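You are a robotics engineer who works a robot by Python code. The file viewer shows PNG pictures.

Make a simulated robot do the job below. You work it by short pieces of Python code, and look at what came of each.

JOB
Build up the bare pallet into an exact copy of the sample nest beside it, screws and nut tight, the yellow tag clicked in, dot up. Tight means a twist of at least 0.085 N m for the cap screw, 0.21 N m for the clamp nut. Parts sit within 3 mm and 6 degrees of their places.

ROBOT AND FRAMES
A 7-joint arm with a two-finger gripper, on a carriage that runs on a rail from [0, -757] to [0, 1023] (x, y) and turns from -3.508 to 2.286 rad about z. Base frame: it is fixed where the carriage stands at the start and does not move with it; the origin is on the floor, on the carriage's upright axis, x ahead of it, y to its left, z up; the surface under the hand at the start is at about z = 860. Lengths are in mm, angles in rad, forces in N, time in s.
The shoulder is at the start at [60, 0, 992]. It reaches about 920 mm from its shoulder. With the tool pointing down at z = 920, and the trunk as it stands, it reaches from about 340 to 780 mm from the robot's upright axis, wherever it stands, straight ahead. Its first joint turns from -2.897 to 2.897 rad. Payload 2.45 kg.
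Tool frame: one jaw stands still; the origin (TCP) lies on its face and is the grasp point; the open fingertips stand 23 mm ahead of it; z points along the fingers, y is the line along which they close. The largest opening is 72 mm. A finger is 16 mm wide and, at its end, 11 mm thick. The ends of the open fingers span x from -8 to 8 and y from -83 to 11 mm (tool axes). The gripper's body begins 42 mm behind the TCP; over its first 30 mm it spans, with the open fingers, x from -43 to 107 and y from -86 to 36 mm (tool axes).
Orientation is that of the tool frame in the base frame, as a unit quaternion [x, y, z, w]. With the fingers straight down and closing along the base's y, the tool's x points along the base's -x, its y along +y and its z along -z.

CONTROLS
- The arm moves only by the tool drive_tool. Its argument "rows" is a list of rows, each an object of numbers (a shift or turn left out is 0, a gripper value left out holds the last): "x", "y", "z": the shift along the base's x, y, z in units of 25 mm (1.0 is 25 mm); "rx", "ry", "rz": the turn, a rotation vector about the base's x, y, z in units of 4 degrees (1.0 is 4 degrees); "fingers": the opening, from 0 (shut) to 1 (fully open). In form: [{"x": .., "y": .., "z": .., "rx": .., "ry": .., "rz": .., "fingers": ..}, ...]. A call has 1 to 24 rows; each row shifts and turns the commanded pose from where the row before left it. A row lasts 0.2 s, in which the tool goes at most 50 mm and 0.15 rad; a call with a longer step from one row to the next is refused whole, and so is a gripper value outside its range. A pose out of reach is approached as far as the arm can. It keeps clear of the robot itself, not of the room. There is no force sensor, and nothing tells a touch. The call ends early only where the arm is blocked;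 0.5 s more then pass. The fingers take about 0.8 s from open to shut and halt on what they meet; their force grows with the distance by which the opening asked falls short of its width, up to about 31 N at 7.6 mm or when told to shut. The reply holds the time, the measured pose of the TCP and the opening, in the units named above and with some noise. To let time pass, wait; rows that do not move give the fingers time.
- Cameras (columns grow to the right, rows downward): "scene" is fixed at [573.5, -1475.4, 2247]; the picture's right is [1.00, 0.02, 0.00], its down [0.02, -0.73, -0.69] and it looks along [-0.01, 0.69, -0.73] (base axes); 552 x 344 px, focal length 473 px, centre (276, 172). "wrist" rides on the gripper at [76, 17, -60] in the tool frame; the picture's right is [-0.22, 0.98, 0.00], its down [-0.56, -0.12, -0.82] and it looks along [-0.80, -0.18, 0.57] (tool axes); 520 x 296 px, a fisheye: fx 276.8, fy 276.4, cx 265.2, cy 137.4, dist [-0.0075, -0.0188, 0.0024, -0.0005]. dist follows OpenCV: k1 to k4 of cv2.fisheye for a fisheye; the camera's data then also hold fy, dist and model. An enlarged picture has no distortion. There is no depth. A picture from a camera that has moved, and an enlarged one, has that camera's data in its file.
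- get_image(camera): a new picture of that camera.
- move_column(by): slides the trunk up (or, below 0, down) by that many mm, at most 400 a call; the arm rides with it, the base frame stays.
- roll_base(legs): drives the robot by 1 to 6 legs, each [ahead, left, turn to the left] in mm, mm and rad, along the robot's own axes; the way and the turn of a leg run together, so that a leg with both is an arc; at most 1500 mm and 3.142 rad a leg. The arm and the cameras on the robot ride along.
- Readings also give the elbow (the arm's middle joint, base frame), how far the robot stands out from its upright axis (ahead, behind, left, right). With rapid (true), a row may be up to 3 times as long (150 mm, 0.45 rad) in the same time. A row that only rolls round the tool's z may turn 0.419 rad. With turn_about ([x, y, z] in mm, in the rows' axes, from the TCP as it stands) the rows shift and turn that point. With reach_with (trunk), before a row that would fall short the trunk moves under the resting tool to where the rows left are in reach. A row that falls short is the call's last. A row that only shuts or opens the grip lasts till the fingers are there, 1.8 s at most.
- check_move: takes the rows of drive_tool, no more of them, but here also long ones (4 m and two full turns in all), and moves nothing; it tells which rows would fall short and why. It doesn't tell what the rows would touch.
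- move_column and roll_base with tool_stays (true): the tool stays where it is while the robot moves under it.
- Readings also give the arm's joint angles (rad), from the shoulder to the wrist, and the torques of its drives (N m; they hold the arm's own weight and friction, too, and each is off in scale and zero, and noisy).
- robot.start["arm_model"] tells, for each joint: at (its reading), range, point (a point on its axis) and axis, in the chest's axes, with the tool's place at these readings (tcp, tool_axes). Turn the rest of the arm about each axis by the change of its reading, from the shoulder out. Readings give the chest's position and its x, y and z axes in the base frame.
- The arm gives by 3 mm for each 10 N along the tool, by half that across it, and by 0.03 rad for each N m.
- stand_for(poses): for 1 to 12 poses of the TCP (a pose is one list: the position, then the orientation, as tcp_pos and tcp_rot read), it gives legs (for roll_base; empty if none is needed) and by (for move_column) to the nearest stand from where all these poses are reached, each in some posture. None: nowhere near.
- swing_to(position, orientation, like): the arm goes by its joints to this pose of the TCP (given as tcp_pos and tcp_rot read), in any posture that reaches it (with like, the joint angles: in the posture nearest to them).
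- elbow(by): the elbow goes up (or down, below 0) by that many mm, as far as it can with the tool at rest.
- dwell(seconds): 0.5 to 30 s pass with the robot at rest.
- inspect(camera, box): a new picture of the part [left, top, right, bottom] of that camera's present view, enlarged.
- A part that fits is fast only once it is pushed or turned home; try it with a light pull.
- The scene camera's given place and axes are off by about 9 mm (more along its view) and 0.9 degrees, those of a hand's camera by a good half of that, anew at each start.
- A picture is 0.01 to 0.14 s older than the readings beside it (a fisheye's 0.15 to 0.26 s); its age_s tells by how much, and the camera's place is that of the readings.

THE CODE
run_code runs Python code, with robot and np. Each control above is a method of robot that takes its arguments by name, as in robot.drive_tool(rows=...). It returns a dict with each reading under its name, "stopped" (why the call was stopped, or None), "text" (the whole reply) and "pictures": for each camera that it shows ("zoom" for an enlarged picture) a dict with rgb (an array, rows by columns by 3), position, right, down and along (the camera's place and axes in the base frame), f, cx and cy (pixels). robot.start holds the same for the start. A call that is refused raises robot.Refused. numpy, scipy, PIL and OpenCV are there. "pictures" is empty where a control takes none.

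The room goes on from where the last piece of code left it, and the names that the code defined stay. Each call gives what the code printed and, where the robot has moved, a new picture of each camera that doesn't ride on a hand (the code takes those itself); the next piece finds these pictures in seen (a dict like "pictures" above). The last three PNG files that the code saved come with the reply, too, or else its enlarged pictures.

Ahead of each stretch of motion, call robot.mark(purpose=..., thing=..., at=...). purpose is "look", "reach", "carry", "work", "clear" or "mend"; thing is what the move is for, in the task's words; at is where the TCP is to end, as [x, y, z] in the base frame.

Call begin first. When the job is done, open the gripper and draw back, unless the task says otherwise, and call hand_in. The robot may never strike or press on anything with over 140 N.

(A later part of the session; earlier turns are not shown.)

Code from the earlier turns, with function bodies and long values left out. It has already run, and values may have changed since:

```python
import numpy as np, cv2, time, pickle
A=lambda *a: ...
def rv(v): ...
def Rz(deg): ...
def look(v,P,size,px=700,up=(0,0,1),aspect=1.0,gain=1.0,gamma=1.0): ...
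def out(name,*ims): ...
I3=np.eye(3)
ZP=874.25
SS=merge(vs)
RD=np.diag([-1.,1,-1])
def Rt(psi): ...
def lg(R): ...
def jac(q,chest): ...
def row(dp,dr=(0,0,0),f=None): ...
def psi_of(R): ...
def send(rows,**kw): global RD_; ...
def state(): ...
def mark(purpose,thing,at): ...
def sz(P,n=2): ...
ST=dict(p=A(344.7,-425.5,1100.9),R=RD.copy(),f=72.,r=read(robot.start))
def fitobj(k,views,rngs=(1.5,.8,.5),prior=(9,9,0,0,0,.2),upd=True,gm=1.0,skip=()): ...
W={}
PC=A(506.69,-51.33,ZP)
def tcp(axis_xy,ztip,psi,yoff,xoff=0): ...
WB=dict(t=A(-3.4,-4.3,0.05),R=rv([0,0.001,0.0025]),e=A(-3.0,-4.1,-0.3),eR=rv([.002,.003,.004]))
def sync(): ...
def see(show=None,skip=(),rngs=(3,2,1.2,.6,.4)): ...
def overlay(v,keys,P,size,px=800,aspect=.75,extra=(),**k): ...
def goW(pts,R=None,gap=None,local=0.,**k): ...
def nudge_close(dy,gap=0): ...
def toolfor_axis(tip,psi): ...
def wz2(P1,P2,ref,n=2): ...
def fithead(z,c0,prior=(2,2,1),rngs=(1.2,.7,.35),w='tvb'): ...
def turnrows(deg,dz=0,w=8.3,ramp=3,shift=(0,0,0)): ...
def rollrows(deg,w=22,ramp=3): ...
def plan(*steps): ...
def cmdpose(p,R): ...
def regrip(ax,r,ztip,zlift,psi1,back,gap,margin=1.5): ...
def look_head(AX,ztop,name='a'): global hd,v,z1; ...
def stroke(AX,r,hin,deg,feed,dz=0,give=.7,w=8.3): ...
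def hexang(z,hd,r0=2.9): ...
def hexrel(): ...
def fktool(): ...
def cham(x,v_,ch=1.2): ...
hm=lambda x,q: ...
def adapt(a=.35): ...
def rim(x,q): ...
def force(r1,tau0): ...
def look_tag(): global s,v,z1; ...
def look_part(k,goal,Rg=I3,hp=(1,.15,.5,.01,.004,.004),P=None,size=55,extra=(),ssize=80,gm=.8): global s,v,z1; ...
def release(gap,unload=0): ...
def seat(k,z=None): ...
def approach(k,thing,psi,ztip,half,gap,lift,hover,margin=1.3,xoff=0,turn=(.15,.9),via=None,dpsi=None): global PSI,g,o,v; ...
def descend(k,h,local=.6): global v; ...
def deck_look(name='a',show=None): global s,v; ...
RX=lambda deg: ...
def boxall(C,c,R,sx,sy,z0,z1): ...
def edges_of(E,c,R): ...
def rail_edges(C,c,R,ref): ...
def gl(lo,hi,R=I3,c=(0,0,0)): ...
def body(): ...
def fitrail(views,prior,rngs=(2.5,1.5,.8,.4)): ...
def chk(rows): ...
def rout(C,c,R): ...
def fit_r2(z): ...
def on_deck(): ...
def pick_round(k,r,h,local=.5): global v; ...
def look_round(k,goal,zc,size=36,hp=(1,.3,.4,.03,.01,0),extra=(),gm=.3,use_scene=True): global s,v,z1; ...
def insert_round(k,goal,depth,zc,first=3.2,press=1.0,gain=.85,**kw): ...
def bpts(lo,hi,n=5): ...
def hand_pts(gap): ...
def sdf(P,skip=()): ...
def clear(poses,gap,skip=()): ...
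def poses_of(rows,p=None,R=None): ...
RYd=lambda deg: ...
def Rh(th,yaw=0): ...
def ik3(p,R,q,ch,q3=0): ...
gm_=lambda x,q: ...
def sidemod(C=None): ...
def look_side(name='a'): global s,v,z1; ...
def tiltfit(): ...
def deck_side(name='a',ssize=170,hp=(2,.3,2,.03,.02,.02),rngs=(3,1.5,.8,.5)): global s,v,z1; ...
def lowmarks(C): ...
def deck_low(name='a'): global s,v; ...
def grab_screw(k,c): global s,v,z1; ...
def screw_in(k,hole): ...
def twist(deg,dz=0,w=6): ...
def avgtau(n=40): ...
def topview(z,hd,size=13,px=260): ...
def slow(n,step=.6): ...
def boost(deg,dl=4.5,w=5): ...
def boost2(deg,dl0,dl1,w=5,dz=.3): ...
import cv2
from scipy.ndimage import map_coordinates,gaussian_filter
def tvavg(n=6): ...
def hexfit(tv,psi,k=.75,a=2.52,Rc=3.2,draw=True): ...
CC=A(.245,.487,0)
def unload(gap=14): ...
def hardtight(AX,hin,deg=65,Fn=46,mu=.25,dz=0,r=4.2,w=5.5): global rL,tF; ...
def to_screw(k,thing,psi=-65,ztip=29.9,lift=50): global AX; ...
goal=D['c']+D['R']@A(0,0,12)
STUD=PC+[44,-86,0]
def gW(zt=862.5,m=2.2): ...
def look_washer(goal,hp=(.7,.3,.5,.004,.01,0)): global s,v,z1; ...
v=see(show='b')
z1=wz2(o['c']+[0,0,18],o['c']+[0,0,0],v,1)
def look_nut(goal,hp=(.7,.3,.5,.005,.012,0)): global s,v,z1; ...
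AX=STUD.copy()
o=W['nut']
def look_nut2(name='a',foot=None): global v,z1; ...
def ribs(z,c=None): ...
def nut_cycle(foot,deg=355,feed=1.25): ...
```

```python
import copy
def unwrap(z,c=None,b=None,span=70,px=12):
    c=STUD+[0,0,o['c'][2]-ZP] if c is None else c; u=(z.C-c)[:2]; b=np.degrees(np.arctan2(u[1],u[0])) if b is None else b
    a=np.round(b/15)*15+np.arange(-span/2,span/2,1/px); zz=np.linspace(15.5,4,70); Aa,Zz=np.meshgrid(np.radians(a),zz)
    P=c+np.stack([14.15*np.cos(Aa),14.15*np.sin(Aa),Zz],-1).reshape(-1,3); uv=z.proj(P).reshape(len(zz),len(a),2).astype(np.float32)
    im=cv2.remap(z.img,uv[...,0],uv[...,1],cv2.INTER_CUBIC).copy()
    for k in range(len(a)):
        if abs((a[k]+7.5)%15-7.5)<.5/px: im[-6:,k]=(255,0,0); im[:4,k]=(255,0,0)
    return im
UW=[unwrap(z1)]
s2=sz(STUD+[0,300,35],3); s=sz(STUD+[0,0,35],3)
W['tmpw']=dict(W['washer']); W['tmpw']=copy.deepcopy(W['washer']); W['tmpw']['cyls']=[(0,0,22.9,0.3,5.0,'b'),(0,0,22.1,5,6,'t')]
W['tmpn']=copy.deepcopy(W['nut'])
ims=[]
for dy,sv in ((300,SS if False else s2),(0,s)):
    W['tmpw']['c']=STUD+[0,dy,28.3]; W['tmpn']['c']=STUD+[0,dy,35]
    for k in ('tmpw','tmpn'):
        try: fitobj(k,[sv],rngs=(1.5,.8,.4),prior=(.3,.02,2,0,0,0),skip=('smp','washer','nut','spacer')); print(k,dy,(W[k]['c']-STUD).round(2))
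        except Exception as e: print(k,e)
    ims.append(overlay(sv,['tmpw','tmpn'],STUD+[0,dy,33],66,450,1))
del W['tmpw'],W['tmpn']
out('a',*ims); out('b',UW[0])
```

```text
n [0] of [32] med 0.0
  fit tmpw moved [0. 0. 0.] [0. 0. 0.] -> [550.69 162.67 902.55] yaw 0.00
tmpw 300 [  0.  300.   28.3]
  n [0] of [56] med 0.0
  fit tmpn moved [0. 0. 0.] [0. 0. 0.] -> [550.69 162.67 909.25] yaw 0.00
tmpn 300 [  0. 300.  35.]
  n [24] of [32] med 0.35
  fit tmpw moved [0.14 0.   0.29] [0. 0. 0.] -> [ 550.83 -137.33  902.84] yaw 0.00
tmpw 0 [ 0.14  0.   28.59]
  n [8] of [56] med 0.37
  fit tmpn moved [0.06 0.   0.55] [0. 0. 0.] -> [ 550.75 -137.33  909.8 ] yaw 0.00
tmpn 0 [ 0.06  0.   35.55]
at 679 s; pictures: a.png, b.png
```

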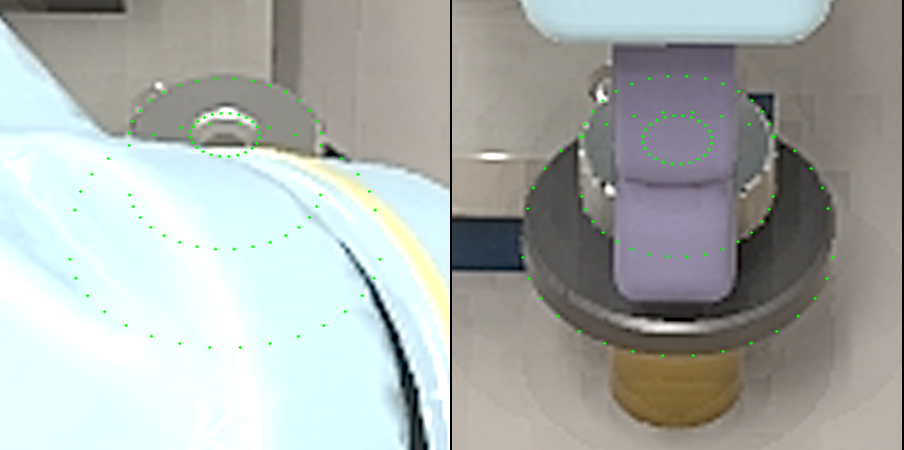

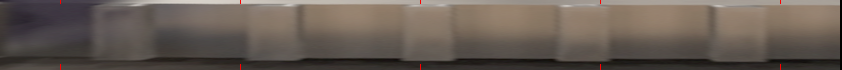

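```python
PER=360/28
def ribs(z,c=None):
    c=o['c'] if c is None else c; u=(z.C-c)[:2]; b=np.arctan2(u[1],u[0]); ph=b+np.radians(np.linspace(-1.5*PER,2.5*PER,481)[:-1]); sig=0
    G_=z.img.astype(float).mean(2)
    for zz in np.linspace(6.5,12.5,7):
        uv=z.proj(c+np.stack([14.15*np.cos(ph),14.15*np.sin(ph),np.full_like(ph,zz)],1)); sig=sig+map_coordinates(G_,[uv[:,1],uv[:,0]],order=1)
    e=np.abs(np.gradient(gaussian_filter(sig,1.5)))**.7; dg=np.degrees(ph); ts=np.arange(0,PER,.1)
    sc=[sum(np.sum(e*np.exp(-.5*(((dg-t_-w_+PER/2)%PER-PER/2)/.45)**2)) for w_ in(-2.15,2.15)) for t_ in ts]; t_=ts[np.argmax(sc)]
    print('  ribs world %.1f, against tool %.1f (strength %.2f)'%(t_,(t_-psi_of(ST['tool'][1]))%PER,max(sc)/np.mean(sc))); return t_
def unwrap(z,span=64,px=12):
    c=o['c']; u=(z.C-c)[:2]; b=np.degrees(np.arctan2(u[1],u[0]))
    a=np.round((b+6)/PER)*PER+np.arange(-span/2,span/2,1/px); zz=np.linspace(15.5,4,70); Aa,Zz=np.meshgrid(np.radians(a),zz)
    P=c+np.stack([14.15*np.cos(Aa),14.15*np.sin(Aa),Zz],-1).reshape(-1,3); uv=z.proj(P).reshape(len(zz),len(a),2).astype(np.float32)
    im=cv2.remap(z.img,uv[...,0],uv[...,1],cv2.INTER_CUBIC).copy()
    for k in range(len(a)):
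        if abs((a[k]+PER/2)%PER-PER/2)<.5/px: im[-6:,k]=(255,0,0); im[:4,k]=(255,0,0)
    return im
ribs(z1); UW=[unwrap(z1)]
WB['e']=A(-3.7,-2.2,11.8)
regrip(AX,14,ZP+40.3,ZP+54,10,188,35,margin=1.8)
hin=look_nut2('a',35.2); ribs(z1); UW.append(unwrap(z1)); adapt(.5); tips=ST['tool'][0][2]-23-ZP
assert abs(hin[0])<3 and -19<hin[1]<-13.8
stroke(AX,14,A(np.clip(hin[0],-.5,.5),0,hin[2]),32,.1,dz=float(np.clip(40.8-tips,-1.5,1.5)),give=.65,w=6)
hin=look_nut2('a',35.1); ribs(z1); UW.append(unwrap(z1))
out('b',np.vstack(UW))
```

```text
ribs world 8.5, against tool 6.9 (strength 2.02)
t 680.0 cmd [ 554.81 -148.27  926.82] psi -177.36 | read-cmd [-0.01  2.17 11.58] [-0.004 -0.    -0.022] gap 34.9 q [-1.02  0.97 -1.26  1.74  0.57  1.45  2.19] tau [  1.08 -22.37  -8.58  -4.63   0.22   0.11  -0.01]
23 rows t 685.2 cmd [ 551.65 -119.57  925.75] psi 10.85 | read-cmd [-0.65  2.27 12.95] [ 0.004  0.    -0.019] gap 34.9 q [-0.58  0.61 -0.35  1.72 -0.    1.   -0.31] tau [  0.95 -21.5   -2.85  -6.49  -0.08   0.03   0.01]
  n [254] of [340] med 0.65
  located; shift [-0.68  1.01  0.11] [-0.004  0.002 -0.002]
  tool [ 547.04 -121.28  938.82] psi 9.69 tilt [-0.001 -0.001] | -cmd [-4.61 -1.71 13.07] [ 0.002  0.003 -0.02 ] | -fk [-0.81  0.63  0.  ] [-0.004  0.002 -0.002]
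  n [50] of [56] med 0.96
  fit nut moved [ 0.03  0.27 -0.07] [0. 0. 0.] -> [ 550.72 -137.06  909.38] yaw 0.00
  nut foot [ 0.03  0.27 35.13] in hand [ -0.95 -16.14  19.47] tips 41.57
  ribs world 8.3, against tool 11.5 (strength 2.07)
  e [-4.15 -1.95 12.44] [-0.    -0.001 -0.018] t [-3.8  -4.89 -0.38]
closed: [ 0.11 -2.72 -0.77] t 686.5 cmd [ 551.76 -122.29  924.98] psi 10.85 | read-cmd [-0.96  2.29 11.42] [-0.002  0.002 -0.019] gap 26.4 q [-0.58  0.61 -0.35  1.73 -0.    1.   -0.32] tau [  2.64 -22.67  -4.3   -5.66  -0.44  -0.16   0.11]
t 688.6 cmd [ 559.16 -122.64  924.88] psi -21.15 | read-cmd [ 0.24  1.54 10.92] [ 0.001  0.002 -0.017] gap 26.4 q [-0.67  0.65 -0.5   1.7   0.09  1.04  0.13] tau [  2.84 -24.84  -5.87  -7.66  -0.39  -0.03   0.28]
  n [363] of [409] med 0.85
  located; shift [-0.21  0.37  0.11] [ 0.001  0.002 -0.001]
  tool [ 554.79 -124.54  936.56] psi -21.91 tilt [-0.003  0.003] | -cmd [-4.37 -1.9  11.68] [ 0.003  0.005 -0.013] | -fk [-0.34  0.39 -0.03] [ 0.001  0.002 -0.001]
  n [43] of [56] med 0.84
  fit nut moved [-0.04  0.   -0.2 ] [0. 0. 0.] -> [ 550.65 -137.33  909.15] yaw 0.00
  nut foot [-0.04  0.   34.9 ] in hand [ -0.97 -13.34  17.45] tips 39.31
  ribs world 2.2, against tool 11.3 (strength 2.16)
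at 689 s; pictures: scene, a.png, b.png
```

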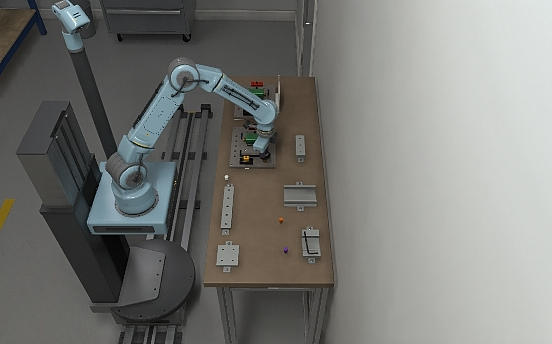

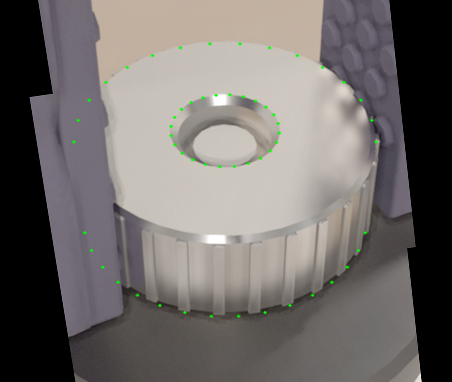

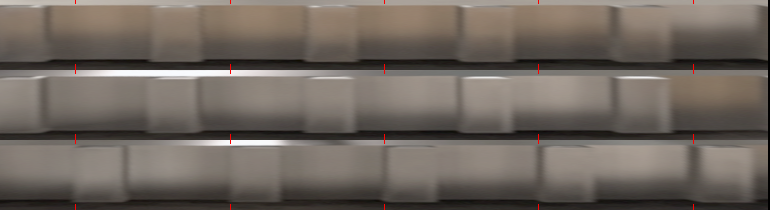

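```python
def ntwist(deg,w=5):
    global hin
    h=A(hin[0],-13.35,hin[2]); send(turnrows(-deg,0,w=w,ramp=2)+[row([0,0,0])],turn_about=(ST['R']@h).tolist()); state()
    hin=look_nut2('a',35.0); a=ribs(z1); UW.append(unwrap(z1)); return a
a1=ntwist(19.3); a2=ntwist(19.3)
out('b',np.vstack(UW))
```

```text
t 689.9 cmd [ 563.21 -124.65  924.88] psi -40.45 | read-cmd [ 0.49  0.55 12.32] [ 0.001 -0.001 -0.015] gap 27.0 q [-0.71  0.68 -0.59  1.68  0.16  1.08  0.39] tau [  1.72 -24.45  -4.69  -6.39  -0.07   0.06   0.18]
  n [332] of [572] med 1.08
  located; shift [-0.88  0.11 -0.76] [-0.011 -0.004  0.007]
  tool [ 559.08 -127.02  936.72] psi -40.89 tilt [-0.013 -0.001] | -cmd [-4.12 -2.37 11.84] [-0.008 -0.001 -0.008] | -fk [-0.26 -0.25  0.07] [-0.011 -0.004  0.007]
  n [44] of [56] med 1.52
  fit nut moved [-0.31 -0.4  -0.49] [0. 0. 0.] -> [ 550.38 -137.73  908.76] yaw 0.00
  nut foot [-0.31 -0.4  34.51] in hand [ -0.27 -13.62  18.09] tips 39.47
  ribs world 9.0, against tool 11.3 (strength 2.07)
t 691.2 cmd [ 566.18 -128.04  924.88] psi -59.75 | read-cmd [-0.88  1.54 11.92] [ 0.002 -0.003 -0.011] gap 27.0 q [-0.77  0.71 -0.7   1.68  0.24  1.12  0.63] tau [  1.52 -22.33  -4.88  -7.91   0.54  -0.08   0.33]
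  n [340] of [573] med 1.24
  located; shift [-1.44  0.15 -1.25] [-0.013 -0.004  0.004]
  tool [ 561.32 -130.96  936.71] psi -60.00 tilt [-0.014 -0.004] | -cmd [-4.86 -2.93 11.83] [-0.009 -0.005 -0.004] | -fk [-0.88 -0.53 -0.23] [-0.013 -0.004  0.004]
  n [44] of [56] med 1.55
  fit nut moved [-0.65 -0.14  0.3 ] [0. 0. 0.] -> [ 550.04 -137.47  909.55] yaw 0.00
  nut foot [-0.65 -0.14 35.3 ] in hand [  0.24 -12.95  17.21] tips 39.46
  ribs world 7.6, against tool 3.3 (strength 2.17)
at 691 s; pictures: scene, a.png, b.png
```

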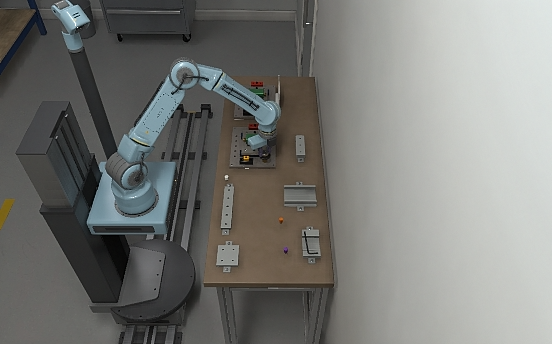

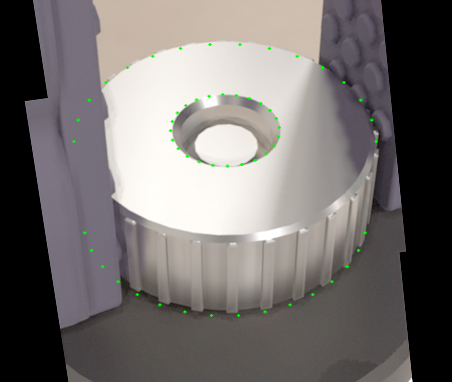

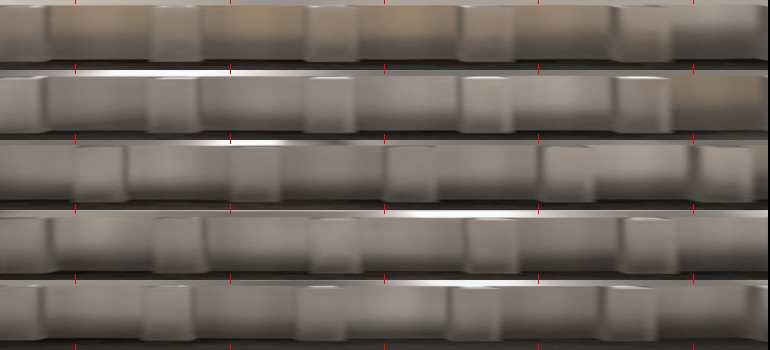

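```python
deg=32.1; Fn=24; R0_=ST['R'].copy(); h=A(hin[0],-13.35,0); c0=ST['p']+R0_@h
nom=lambda Rr:c0-Rr@h
off=lambda Rr:CC*(Rr@A(-.25,-1,0))*Fn
n=9; k_=np.minimum(np.minimum(np.arange(1,n+1),np.arange(n,0,-1))/2.5,1); k_=np.cumsum(k_/k_.sum())
Pp=[ST['p']]; Rs=[R0_]
for a_,b_ in zip(k_,[.2,.5,.8]+[1]*n): Rr=Rz(-deg*a_)@R0_; Rs.append(Rr); Pp.append(nom(Rr)+off(Rr)*b_)
send([row(Pp[i+1]-Pp[i],lg(Rs[i+1]@Rs[i].T)) for i in range(n)]+[row([0,0,0])]); state(); rL=dict(ST['r']); ST['off']=off(ST['R'])
hin=look_nut2('a',35.0); ribs(z1); UW.append(unwrap(z1))
out('b',np.vstack(UW))
```

```text
t 693.3 cmd [ 561.93 -137.77  924.88] psi -91.85 | read-cmd [ 4.47  3.97 12.32] [ 0.006 -0.013 -0.007] gap 26.5 q [-0.85  0.76 -0.85  1.69  0.35  1.17  1.05] tau [  1.45 -21.76  -5.71   0.09  -1.22   2.78   0.5 ]
  n [284] of [382] med 1.19
  located; shift [ 1.92 -0.29  1.81] [0.017 0.007 0.011]
  tool [ 564.43 -137.9   938.81] psi -91.52 tilt [0.023 0.   ] | -cmd [ 2.5  -0.13 13.93] [ 0.026 -0.004  0.006] | -fk [2.27 0.47 0.77] [0.017 0.007 0.011]
  n [43] of [56] med 1.21
  fit nut moved [ 0.12 -0.24  0.57] [0. 0. 0.] -> [ 550.81 -137.57  909.82] yaw 0.00
  nut foot [ 0.12 -0.24 35.57] in hand [ -0.46 -13.61  18.99] tips 41.56
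  ribs world 4.9, against tool 6.4 (strength 1.82)
at 693 s; pictures: scene, a.png, b.png
```

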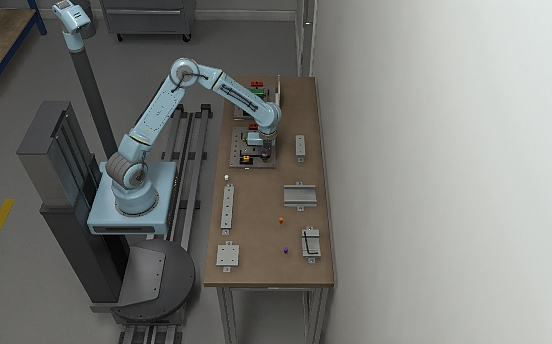

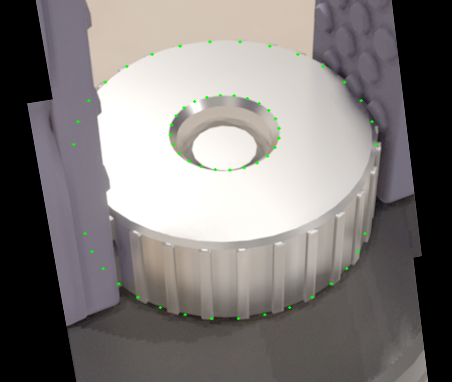

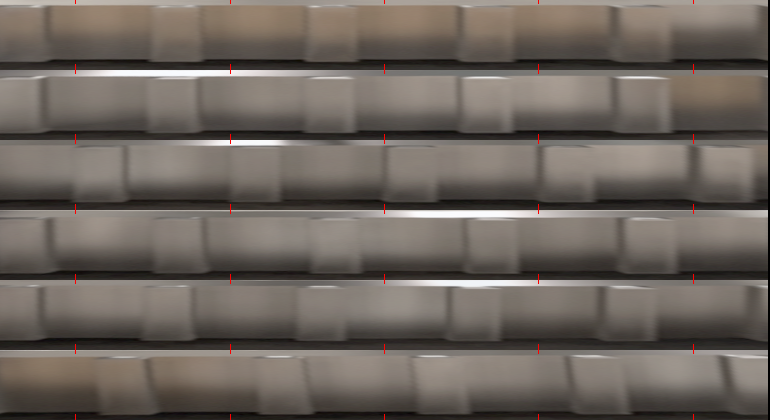

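```python
mark('clear','clamp nut',ST['tool'][0]+[0,0,25])
unload(35)
p_,R__,J=jac(rL['q'],A(0,0,992)); Jw=np.vstack([J[:3]/1000,J[3:]]); dt=rL['tau']-ST['r']['tau']; dt[6]=rL['tau'][6]-.058
wt=1/A(.5,.6,.5,.6,.12,.12,.05); w6=np.linalg.lstsq(Jw.T*wt[:,None],dt*wt,rcond=None)[0]
rr=(R__@A(0,13.4,-19))/1000; print('force',w6[:3].round(1),'moment at TCP',w6[3:].round(2),'about the stud %.3f'%(w6[5]+np.cross(rr,w6[:3])[2]))
hin=look_nut2('a',35.0); ribs(z1); v=see(show='b',skip=('nut',))
```

```text
t 695.0 cmd [ 567.86 -135.23  924.88] psi -91.85 | read-cmd [ 0.94  1.73 13.62] [ 0.003 -0.002 -0.024] gap 35.5 q [-0.84  0.77 -0.86  1.68  0.34  1.19  1.06] tau [  1.31 -21.93  -4.92  -5.4   -0.12   0.62  -0.02]
  load was, in tool [ -6.2 -16.   -1.8]
force [-15.2  -4.6   2.6] moment at TCP [-0.02  0.43 -0.44] about the stud -0.517
  n [381] of [416] med 0.99
  located; shift [-0.16  0.8   0.52] [-0.003 -0.011  0.001]
  tool [ 564.62 -136.81  939.5 ] psi -93.03 tilt [ 0.001 -0.009] | -cmd [-3.23 -1.59 14.62] [ 0.004 -0.013 -0.02 ] | -fk [0.55 0.59 0.49] [-0.003 -0.011  0.001]
  n [48] of [56] med 1.03
  fit nut moved [0.   0.37 0.35] [0. 0. 0.] -> [ 550.69 -136.96  909.6 ] yaw 0.00
  nut foot [ 0.    0.37 35.35] in hand [ -0.9  -14.08  19.77] tips 42.25
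  ribs world 4.4, against tool 7.4 (strength 1.97)
  n [383] of [416] med 1.02
  located; shift [-0.15  0.79  0.54] [-0.003 -0.011  0.001]
  tool [ 564.63 -136.81  939.51] psi -93.03 tilt [ 0.001 -0.009] | -cmd [-3.23 -1.59 14.63] [ 0.004 -0.013 -0.021] | -fk [0.56 0.59 0.5 ] [-0.003 -0.011  0.001]
at 695 s; pictures: scene, a.png, b.png
```

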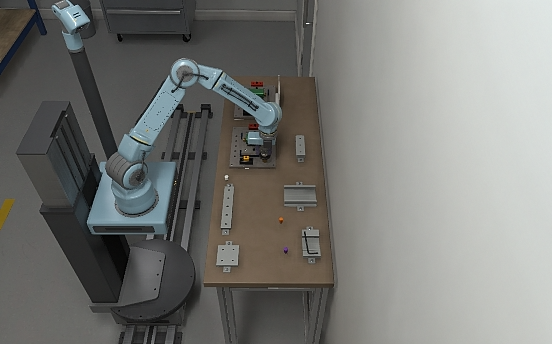

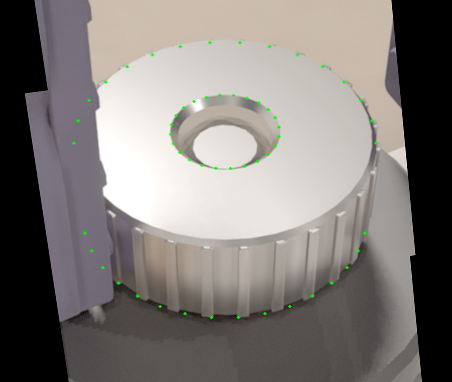

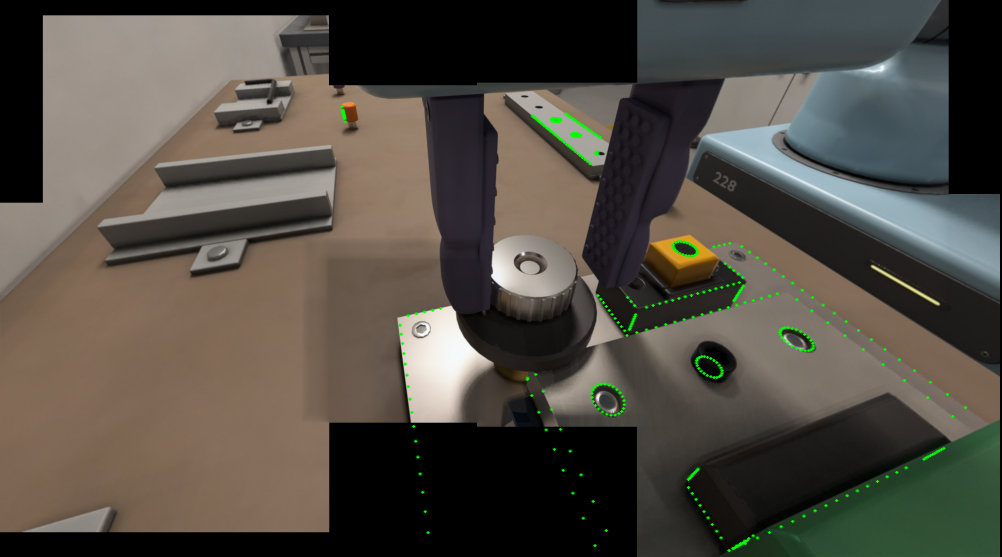

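```python
W['nut']['c']=STUD+[0,0,35.0]; W['nut']['holes']=[]; W['nut']['cyls']=[(0,0,14.05,4.9,14.3,'')]
WB['e']=A(-3.8,-1.8,13.6); WB['eR']=rv([.001,-.003,-.02])
approach('orange','orange peg',0,873.5,6.93,21,938,15,margin=1.7,turn=(.12,.9),dpsi=93)
o=W['orange']; z1=wz2(o['c']+[0,0,24],o['c']+[0,0,4],v,1); s=sz(o['c']+[0,0,12],3)
x=fitobj('orange',[z1,s],prior=(1.5,1.5,0,0,0,0),upd=False)
s2=sz(PC+[-60,300,10],3); s3=sz(PC+[-60,0,10],3)
out('a',overlay(z1,['orange'],o['c']+[0,0,14],44,400,1,gain=1.2),look(s2,PC+[-50,300,10],190,520).img,look(s3,PC+[-50,0,10],190,520).img)
```

```text
21 rows; t 699.6 cmd [ 617.28 -426.28  897.9 ] psi 1.15 | read-cmd [ 1.72  1.38 11.1 ] [ 0.003  0.005 -0.026] gap 20.8 q [ 0.02  0.76 -0.34  1.53  0.01  1.07 -0.74] tau [  0.73 -25.31  -2.93  -6.73  -0.08  -0.02   0.02]
  n [89] of [89] med 0.94
  located; shift [ 0.1  -0.74  0.37] [ 0.001  0.001 -0.001]
  tool [ 613.73 -429.18  909.45] psi -0.15 tilt [0.006 0.01 ] | -cmd [-3.55 -2.9  11.55] [ 0.007  0.007 -0.023] | -fk [ 0.01 -0.71  0.25] [ 0.001  0.001 -0.001]
  orange in tool [-0.29 -7.81 49.4 ]
  e [-3.71 -2.19 12.88] [ 0.003  0.001 -0.021] t [-3.8  -5.14 -0.29]
  n [37, 0] of [52, 52] med 0.97
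  fit orange moved [-0.03 -0.02  0.  ] [0. 0. 0.] -> [ 613.45 -436.73  860.  ] yaw 0.00
at 700 s; pictures: scene, b.png, a.png
```

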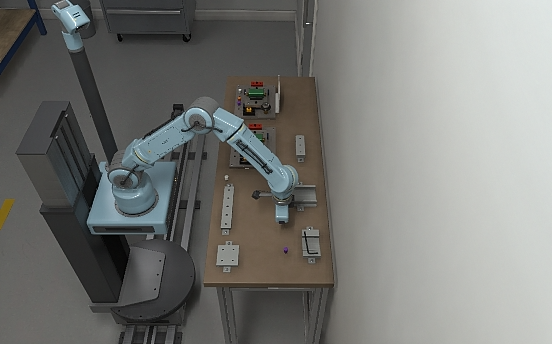

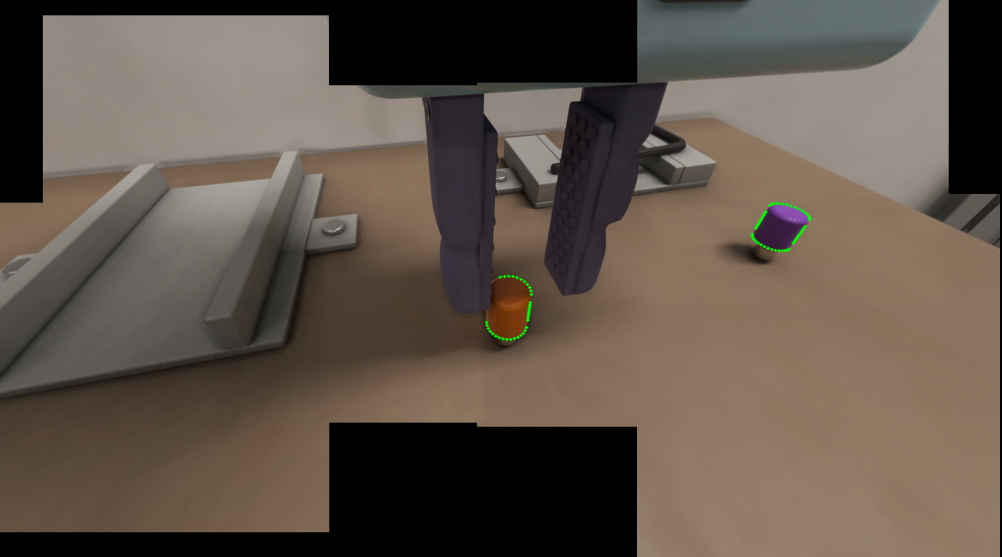

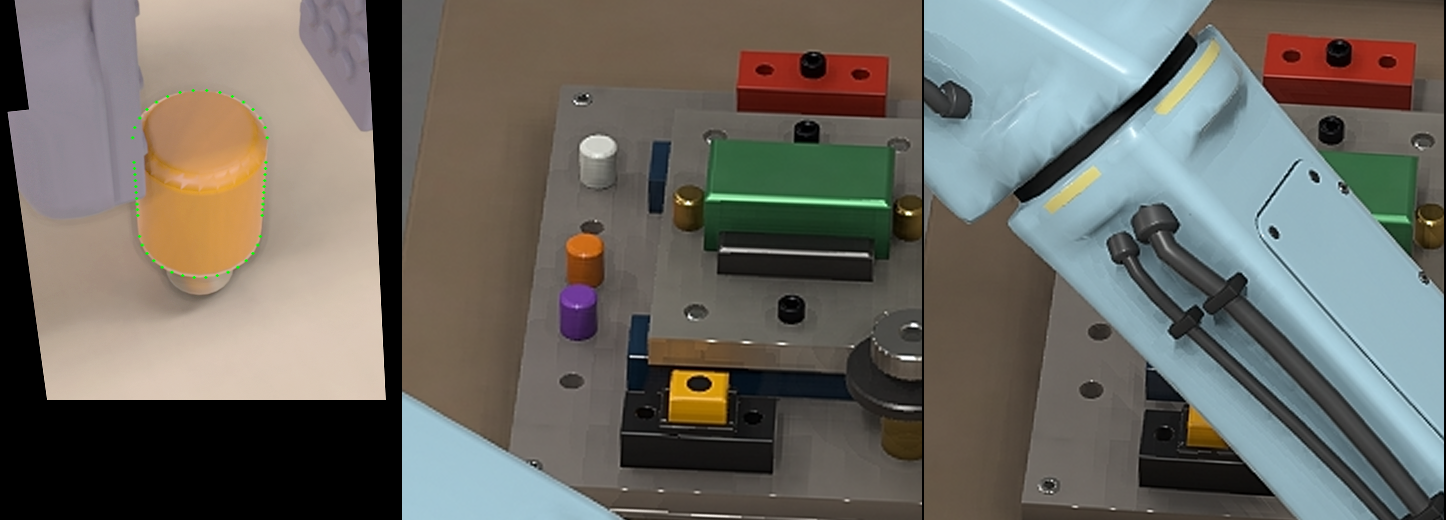

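```python
print(W['pal']['holes'])
def carry_peg(k,dy):
    global goal
    pick_round(k,6.93,11,local=.6)
    goal=PC+[-78.02,dy,0]; pT,RT=toolfor_axis(goal+[0,0,3.2],0); p1=ST['tool'][0]; zt=p1[2]+(PEGZ-860)
    mark('carry',k+' peg to its hole in the pallet',pT)
    goW([[p1[0],p1[1],zt]]+VIA(zt)+[[pT[0],pT[1],zt],pT],RT,rad=22,acc=6)
    look_round(k,goal,14,use_scene=False,hp=(.5,.2,.5,.005,.005,0),extra=('pal',)); adapt()
PEGZ=922; VIA=lambda zt:[]
carry_peg('orange',0)
```

```text
[(-78.02, -60, -0.05, 4.3), (-78.02, -30, -0.05, 4.3), (-78.02, 0, -0.05, 4.3), (-78.02, 30, -0.05, 4.3), (-78.02, 60, -0.05, 4.3)]
5 rows; t 701.1 cmd [ 617.1  -425.46  884.42] psi 1.26 | read-cmd [-1.8   2.56 12.78] [-0.003  0.001 -0.026] gap 20.8 q [ 0.02  0.77 -0.34  1.56  0.03  1.01 -0.72] tau [  0.44 -25.26  -2.68  -6.71  -0.09  -0.05   0.11]
  n [83] of [83] med 0.89
  located; shift [0.08 0.18 0.67] [ 0.003 -0.001  0.001]
  tool [ 611.82 -427.27  896.7 ] psi -0.11 tilt [-0.003 -0.001] | -cmd [-5.28 -1.81 12.28] [ 0.003  0.004 -0.024] | -fk [0.14 0.44 0.65] [ 0.003 -0.001  0.001]
  orange in tool [-1.66 -9.34 36.72]
t 702.4 cmd [ 617.09 -427.77  884.43] psi 1.26 | read-cmd [-0.99  2.37 11.97] [-0.003  0.001 -0.026] gap 12.6 q [ 0.02  0.77 -0.34  1.56  0.03  1.01 -0.72] tau [  0.71 -25.53  -2.96  -6.75  -0.07   0.     0.09]
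  n [52] of [52] med 0.77
  located; shift [-0.61  0.46  0.5 ] [ 0.001  0.001 -0.002]
  tool [ 611.9  -428.77  896.2 ] psi -0.21 tilt [-0.004 -0.   ] | -cmd [-5.19 -1.   11.77] [ 0.001  0.004 -0.026] | -fk [-0.73  0.37  0.38] [ 0.001  0.001 -0.002]
  stood at [-1.6  -7.78 36.23]
21 rows; t 707.1 cmd [430.78 -42.84 900.8 ] psi 1.20 | read-cmd [-0.98 -0.06 13.1 ] [ 0.003 -0.001 -0.017] gap 12.6 q [-0.85  0.51 -0.34  2.01  0.06  0.76  0.15] tau [  0.92 -19.22  -2.03  -5.04  -0.14   0.05   0.14]
  n [656] of [670] med 1.22
  located; shift [-0.54  0.03  0.28] [-0.001  0.    -0.   ]
  tool [426.46 -46.54 913.86] psi 0.25 tilt [ 0.002 -0.002] | -cmd [-4.32 -3.69 13.06] [ 0.004 -0.001 -0.017] | -fk [-0.57 -0.07  0.28] [-0.001  0.    -0.   ]
  n [662, 15] of [674, 52] med 1.13
  tool [426.47 -46.53 913.87] psi 0.25 tilt [ 0.001 -0.002] | -cmd [-4.31 -3.68 13.07] [ 0.004 -0.001 -0.017] | -fk [-0.56 -0.06  0.29] [-0.001  0.001 -0.   ]
  in hand [-2.18 -6.42 36.17] [-0.001  0.001 -0.   ]
  foot - goal [ 0.06 -1.56  3.44] lean deg [-0.02 -0.12]
  e [-3.92 -2.71 12.95] [ 0.004  0.    -0.019] t [-3.99 -5.16 -0.19]
at 707 s; pictures: scene, a.png
```

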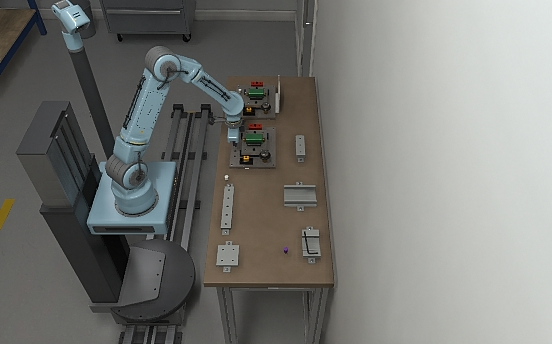

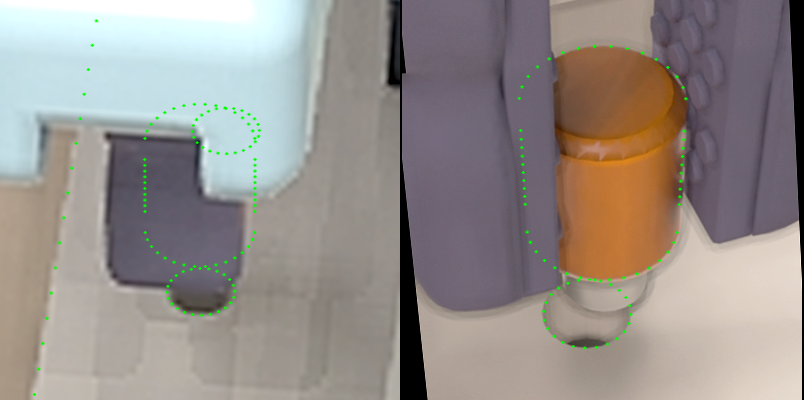

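```python
ok=insert_round('orange',goal,9.0,14,gain=.8,use_scene=False,hp=(.4,.2,.4,.005,.005,0),extra=('pal',))
```

```text
5 rows; t 708.6 cmd [430.73 -41.6  894.15] psi 1.20 | read-cmd [ 0.17  1.4  13.15] [ 0.003 -0.001 -0.017] gap 12.6 q [-0.85  0.52 -0.33  2.02  0.08  0.75  0.16] tau [  0.65 -19.32  -1.98  -4.81   0.03   0.19   0.04]
  n [624] of [635] med 1.19
  located; shift [0.39 0.19 0.17] [-0.001 -0.    -0.001]
  tool [426.92 -44.56 907.87] psi 0.26 tilt [ 0.002 -0.003] | -cmd [-3.81 -2.97 13.72] [ 0.005 -0.002 -0.016] | -fk [0.38 0.02 0.23] [-0.001 -0.    -0.001]
  n [623, 15] of [635, 52] med 1.11
  tool [426.92 -44.56 907.88] psi 0.26 tilt [ 0.002 -0.003] | -cmd [-3.81 -2.96 13.72] [ 0.005 -0.002 -0.016] | -fk [0.38 0.02 0.23] [-0.001 -0.    -0.001]
  in hand [-1.86 -6.42 36.13] [-0.001  0.001 -0.   ]
  foot - goal [ 0.23  0.42 -2.51] lean deg [-0.12 -0.14]
  force [-0.9 -0.1  0.4]
4 rows; t 709.9 cmd [430.73 -41.6  886.67] psi 1.20 | read-cmd [-0.43  1.4  13.93] [ 0.003 -0.001 -0.017] gap 12.6 q [-0.84  0.53 -0.32  2.02  0.09  0.73  0.15] tau [  0.74 -17.99  -1.36  -4.77   0.02   0.06   0.06]
  n [610] of [625] med 1.2
  located; shift [-0.19 -0.21 -0.03] [-0.001  0.001 -0.001]
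  tool [426.97 -45.05 900.54] psi 0.24 tilt [ 0.001 -0.002] | -cmd [-3.76 -3.45 13.88] [ 0.004 -0.001 -0.017] | -fk [-0.27 -0.35 -0.08] [-0.001  0.001 -0.001]
  n [614, 15] of [629, 52] med 1.16
  tool [426.96 -45.04 900.55] psi 0.24 tilt [ 0.001 -0.002] | -cmd [-3.77 -3.44 13.88] [ 0.004 -0.001 -0.017] | -fk [-0.29 -0.34 -0.07] [-0.001  0.001 -0.002]
  in hand [-2.23 -6.46 36.2 ] [-0.001  0.001 -0.   ]
  foot - goal [ 0.6  -0.13 -9.91] lean deg [-0.03 -0.1 ]
  force [ 0.2  1.1 -3. ]
at 710 s; pictures: scene, a.png
```

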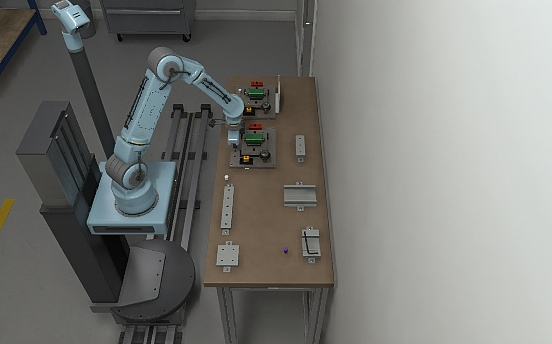

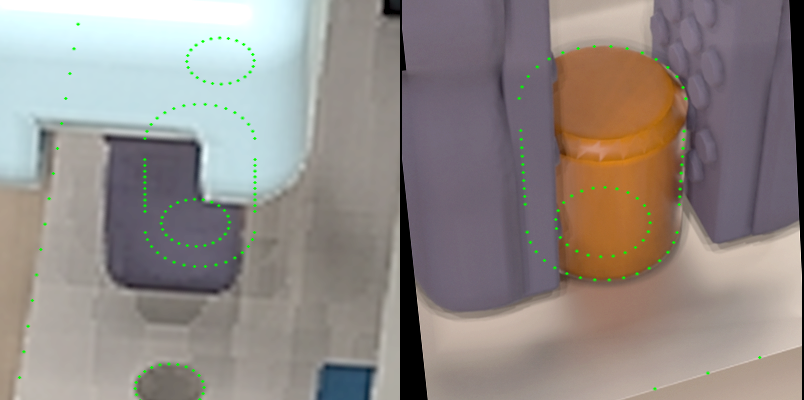

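```python
mark('clear','orange peg',ST['tool'][0]+[0,0,25])
release(20,.6); W['orange']['c']=goal-[0,0,9.3]; W['orange']['R']=I3.copy()
def to_peg(k,lift):
    global o,z1,s,x
    approach(k,k+' peg',0,873.5,6.93,21,lift,15,margin=1.7)
    o=W[k]; z1=wz2(o['c']+[0,0,24],o['c']+[0,0,4],v,1); s=sz(o['c']+[0,0,12],3)
    x=fitobj(k,[z1,s],prior=(1.5,1.5,0,0,0,0),upd=False)
    out('a',overlay(z1,[k],o['c']+[0,0,14],44,400,1,gain=1.2))
to_peg('purple',926)
```

```text
t 710.6 cmd [430.73 -41.6  887.27] psi 1.20 | read-cmd [-1.23  0.9  11.83] [ 0.001 -0.001 -0.017] gap 20.5 q [-0.84  0.53 -0.32  2.02  0.09  0.72  0.16] tau [  1.14 -19.44  -1.86  -5.13  -0.04   0.01   0.05]
25 rows; t 716.5 cmd [ 632.54 -552.68  898.55] psi 1.11 | read-cmd [ 0.76  1.68 15.35] [ 0.004  0.    -0.023] gap 20.5 q [ 0.25  0.88 -0.34  1.26 -0.04  1.24 -0.96] tau [  0.83 -27.17  -3.26  -7.39  -0.09  -0.14   0.15]
  n [41] of [41] med 0.78
  located; shift [-0.37 -0.1   0.05] [-0.002  0.003 -0.001]
  tool [ 629.45 -555.71  913.48] psi -0.11 tilt [0.    0.002] | -cmd [-3.09 -3.03 14.93] [ 0.004  0.002 -0.021] | -fk [-0.56 -0.25 -0.13] [-0.002  0.003 -0.001]
  purple in tool [ 0.71 -8.32 53.48]
  e [-3.63 -2.82 13.64] [ 0.004  0.001 -0.02 ] t [-4.19 -5.25 -0.23]
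  n [41, 0] of [52, 52] med 0.98
  fit purple moved [-0.01 -0.03  0.  ] [0. 0. 0.] -> [ 628.61 -564.04  860.  ] yaw 0.00
at 717 s; pictures: scene, b.png, a.png
```

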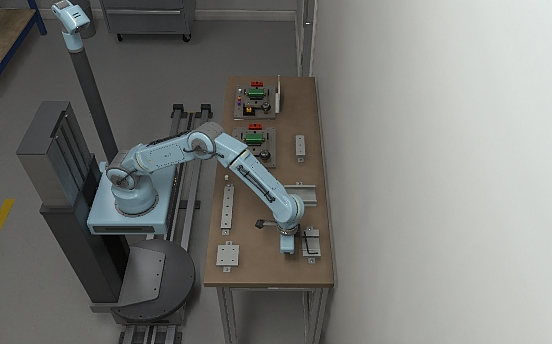

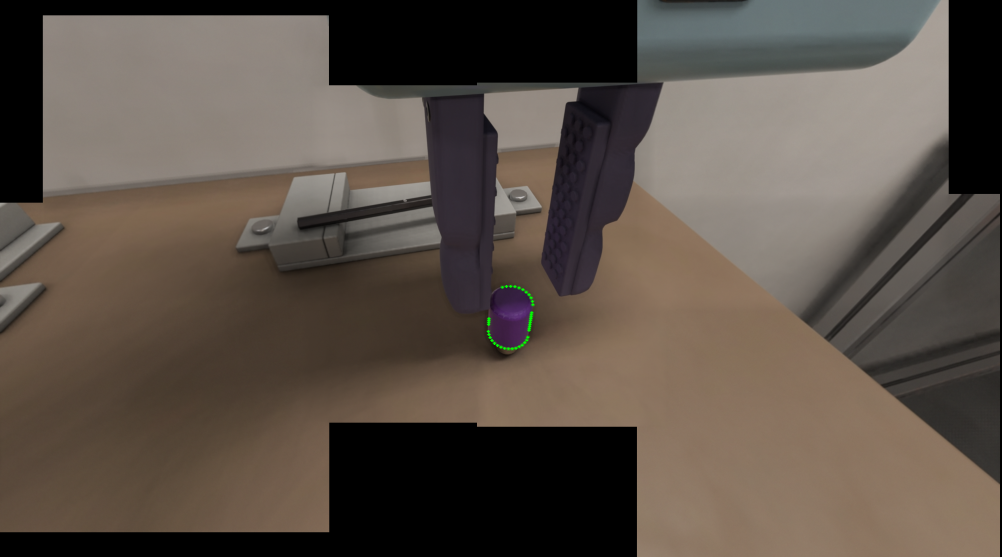

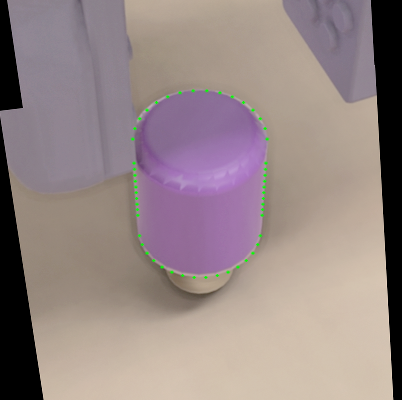

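```python
def pick_round(k,r,h,local=.5):
    global v
    c=descend(k,h,local); m=-c[1]-r; assert -.4<m<3.5 and abs(c[0])<4
    nudge_close(m-.1); assert 2*r-2.5<ST['r']['gap']<2*r+1
    ST['tool']=fktool(); R=ST['tool'][1]
    ST['held']=k; ST['hand']=(A(c[0],-6.42,c[2]),rv([0,lg(R.T@Rt(psi_of(R)))[1],0])@RD); sync()
PEGZ=918
carry_peg('purple',-30)
```

```text
5 rows; t 718.0 cmd [ 631.92 -552.44  882.09] psi 1.20 | read-cmd [-0.72  0.84 12.71] [ 0.004  0.002 -0.025] gap 20.5 q [ 0.25  0.89 -0.34  1.29 -0.02  1.18 -0.94] tau [  1.28 -27.08  -2.78  -7.28  -0.09  -0.06   0.07]
  n [30] of [30] med 0.7
  located; shift [0.1  0.36 0.28] [ 0.001 -0.     0.001]
  tool [ 627.37 -555.01  895.4 ] psi -0.07 tilt [ 0.001 -0.001] | -cmd [-4.55 -2.57 13.31] [ 0.004  0.001 -0.022] | -fk [0.13 0.48 0.29] [ 0.001 -0.     0.001]
  purple in tool [-1.22 -9.03 35.39]
t 719.3 cmd [ 631.92 -554.44  882.09] psi 1.20 | read-cmd [-0.82  0.04 13.21] [ 0.004  0.002 -0.025] gap 12.5 q [ 0.25  0.89 -0.34  1.28 -0.02  1.19 -0.95] tau [  1.27 -28.02  -3.06  -7.34  -0.09  -0.07  -0.03]
24 rows; t 724.9 cmd [431.09 -72.09 899.2 ] psi 1.15 | read-cmd [-1.29  2.99 13.5 ] [ 0.004  0.    -0.024] gap 12.5 q [-0.81  0.48 -0.34  2.07  0.08  0.73  0.11] tau [  0.93 -18.25  -1.81  -5.87  -0.03  -0.06   0.06]
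  n [785] of [816] med 1.32
  located; shift [ 0.34  0.14 -0.48] [-0.003  0.001 -0.002]
  tool [426.54 -74.2  912.7 ] psi -0.25 tilt [ 0.001 -0.001] | -cmd [-4.55 -2.11 13.5 ] [ 0.004 -0.    -0.024] | -fk [ 0.26 -0.2  -0.45] [-0.003  0.001 -0.002]
  n [790, 15] of [818, 52] med 1.27
  tool [426.54 -74.17 912.69] psi -0.26 tilt [ 0.001 -0.001] | -cmd [-4.55 -2.08 13.49] [ 0.004 -0.    -0.025] | -fk [ 0.26 -0.17 -0.47] [-0.003  0.    -0.002]
  in hand [-1.7  -6.35 35.72] [ 0.001 -0.    -0.   ]
  foot - goal [-0.44  0.83  2.72] lean deg [-0.04  0.02]
  e [-3.95 -2.56 13.59] [ 0.004  0.001 -0.022] t [-4.1 -5.3 -0.4]
at 725 s; pictures: scene, a.png
```

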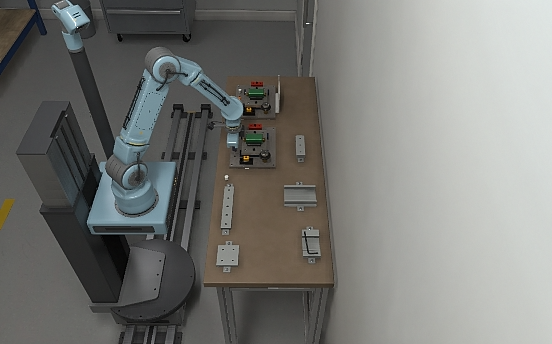

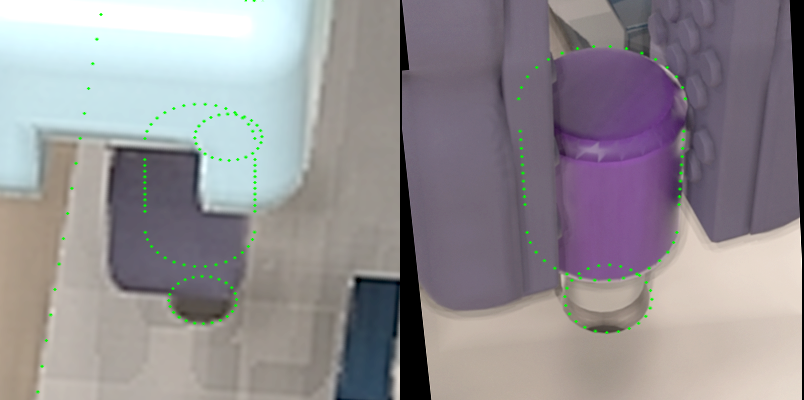

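```python
pT,RT=toolfor_axis(goal+[0,0,-9.5],0); clear([(pT,RT),(pT+[0,1.2,4],RT)],20,skip=('purple','pal'))
ok=insert_round('purple',goal,9.2,14,gain=.65,use_scene=False,hp=(.4,.2,.4,.005,.005,0),extra=('pal',))
```

```text
clearance {'fix': (4.5, 'orange', 1), 'mov': (13.6, 'rA', 0), 'block': (15.0, 'green', 0), 'ring': (44.0, 'green', 0), 'cam': (86.7, 'orange', 0), 'wrist': (106.0, 'green', 0)}
5 rows; t 726.4 cmd [431.38 -72.63 893.29] psi 1.15 | read-cmd [-0.48 -0.57 13.21] [ 0.005 -0.002 -0.022] gap 12.5 q [-0.8   0.49 -0.33  2.07  0.09  0.71  0.1 ] tau [  2.49 -17.52  -1.93  -4.22  -0.28   0.03   0.04]
  n [753] of [784] med 1.32
  located; shift [0.54 0.56 0.97] [-0.003 -0.002 -0.003]
  tool [427.17 -75.35 907.66] psi -0.20 tilt [ 0.001 -0.003] | -cmd [-4.2  -2.72 14.38] [ 0.005 -0.002 -0.024] | -fk [0.59 0.13 1.19] [-0.003 -0.002 -0.003]
  n [770, 15] of [796, 52] med 1.22
  tool [427.18 -75.34 907.67] psi -0.20 tilt [ 0.001 -0.002] | -cmd [-4.2  -2.72 14.38] [ 0.005 -0.002 -0.024] | -fk [0.6  0.13 1.19] [-0.003 -0.002 -0.004]
  in hand [-1.69 -6.29 35.83] [ 0.002 -0.    -0.   ]
  foot - goal [ 0.26 -0.26 -2.41] lean deg [-0.15  0.01]
  force [-1.4 -3.3 -1.3]
4 rows; t 727.7 cmd [431.38 -72.63 885.5 ] psi 1.15 | read-cmd [-0.08  0.83 15.2 ] [ 0.004 -0.002 -0.024] gap 12.5 q [-0.79  0.51 -0.33  2.08  0.1   0.7   0.1 ] tau [  1.16 -17.35  -2.05  -3.78  -0.16   0.08   0.01]
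  n [732] of [770] med 1.34
  located; shift [ 0.25  0.15 -0.43] [-0.004 -0.001 -0.004]
  tool [427.26 -75.16 900.43] psi -0.27 tilt [ 0.    -0.002] | -cmd [-4.12 -2.54 14.93] [ 0.004 -0.002 -0.025] | -fk [ 0.22 -0.36 -0.29] [-0.004 -0.001 -0.004]
  n [740, 15] of [770, 52] med 1.28
  tool [427.23 -75.16 900.44] psi -0.28 tilt [ 0.    -0.002] | -cmd [-4.14 -2.53 14.94] [ 0.004 -0.002 -0.025] | -fk [ 0.19 -0.36 -0.28] [-0.004 -0.001 -0.004]
  in hand [-1.81 -6.38 35.87] [ 0.001 -0.    -0.   ]
  foot - goal [ 0.43 -0.22 -9.68] lean deg [-0.13  0.06]
  force [-2.9 -2.6 -1.4]
at 728 s; pictures: scene, a.png
```

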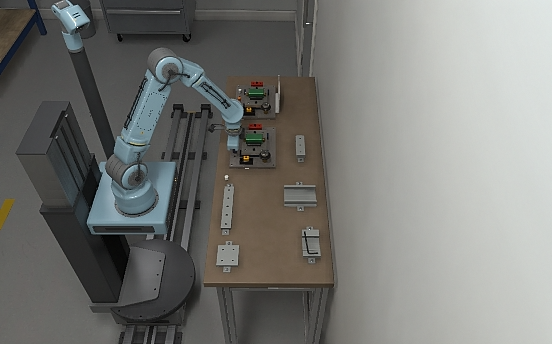

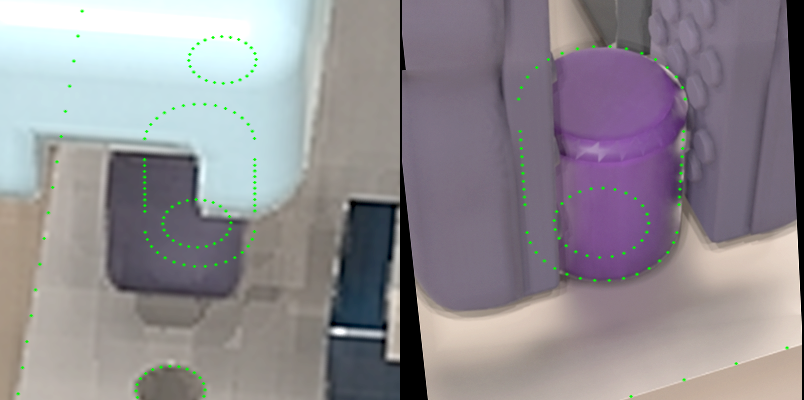

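```python
clear([(tcp(W['white']['c'],873.5,0,8.6),Rt(0))],21,skip=('white',))
mark('clear','purple peg',ST['tool'][0]+[0,0,25])
release(20,.6); W['purple']['c']=goal-[0,0,9.3]; W['purple']['R']=I3.copy()
to_peg('white',912)
```

```text
clearance {'fix': (13.5, 'table', 0), 'mov': (13.5, 'table', 0), 'block': (66.0, 'lg', 0), 'ring': (85.6, 'tag', 0), 'cam': (97.3, 'table', 0), 'wrist': (142.8, 'tag', 0)}
t 728.4 cmd [431.38 -72.63 886.1 ] psi 1.15 | read-cmd [-1.48  1.13 14.7 ] [ 0.007 -0.002 -0.024] gap 20.3 q [-0.79  0.51 -0.32  2.08  0.11  0.69  0.1 ] tau [  2.5  -17.84  -3.17  -3.74  -0.38   0.18   0.03]
12 rows; t 731.3 cmd [ 407.67 -221.07  897.91] psi 1.24 | read-cmd [ 0.33 -0.43 13.09] [ 0.006  0.001 -0.026] gap 20.3 q [-0.5   0.36 -0.35  2.32  0.11  0.58 -0.19] tau [  0.38 -15.29  -1.6   -4.68  -0.16  -0.04   0.14]
  n [770] of [849] med 0.87
  located; shift [ 0.68 -0.34  0.43] [ 0.001  0.001 -0.   ]
  tool [ 404.21 -226.18  910.85] psi -0.09 tilt [0.004 0.001] | -cmd [-3.47 -5.11 12.94] [ 0.007  0.002 -0.023] | -fk [ 0.6  -0.33  0.32] [ 0.001  0.001 -0.   ]
  white in tool [ 0.41 -6.27 50.83]
  e [-3.78 -3.45 13.36] [ 0.005  0.001 -0.022] t [-3.89 -5.42 -0.28]
  n [38, 0] of [52, 52] med 0.64
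  fit white moved [-0.05  0.03  0.  ] [0. 0. 0.] -> [ 403.67 -232.23  860.  ] yaw 0.00
at 731 s; pictures: scene, b.png, a.png
```

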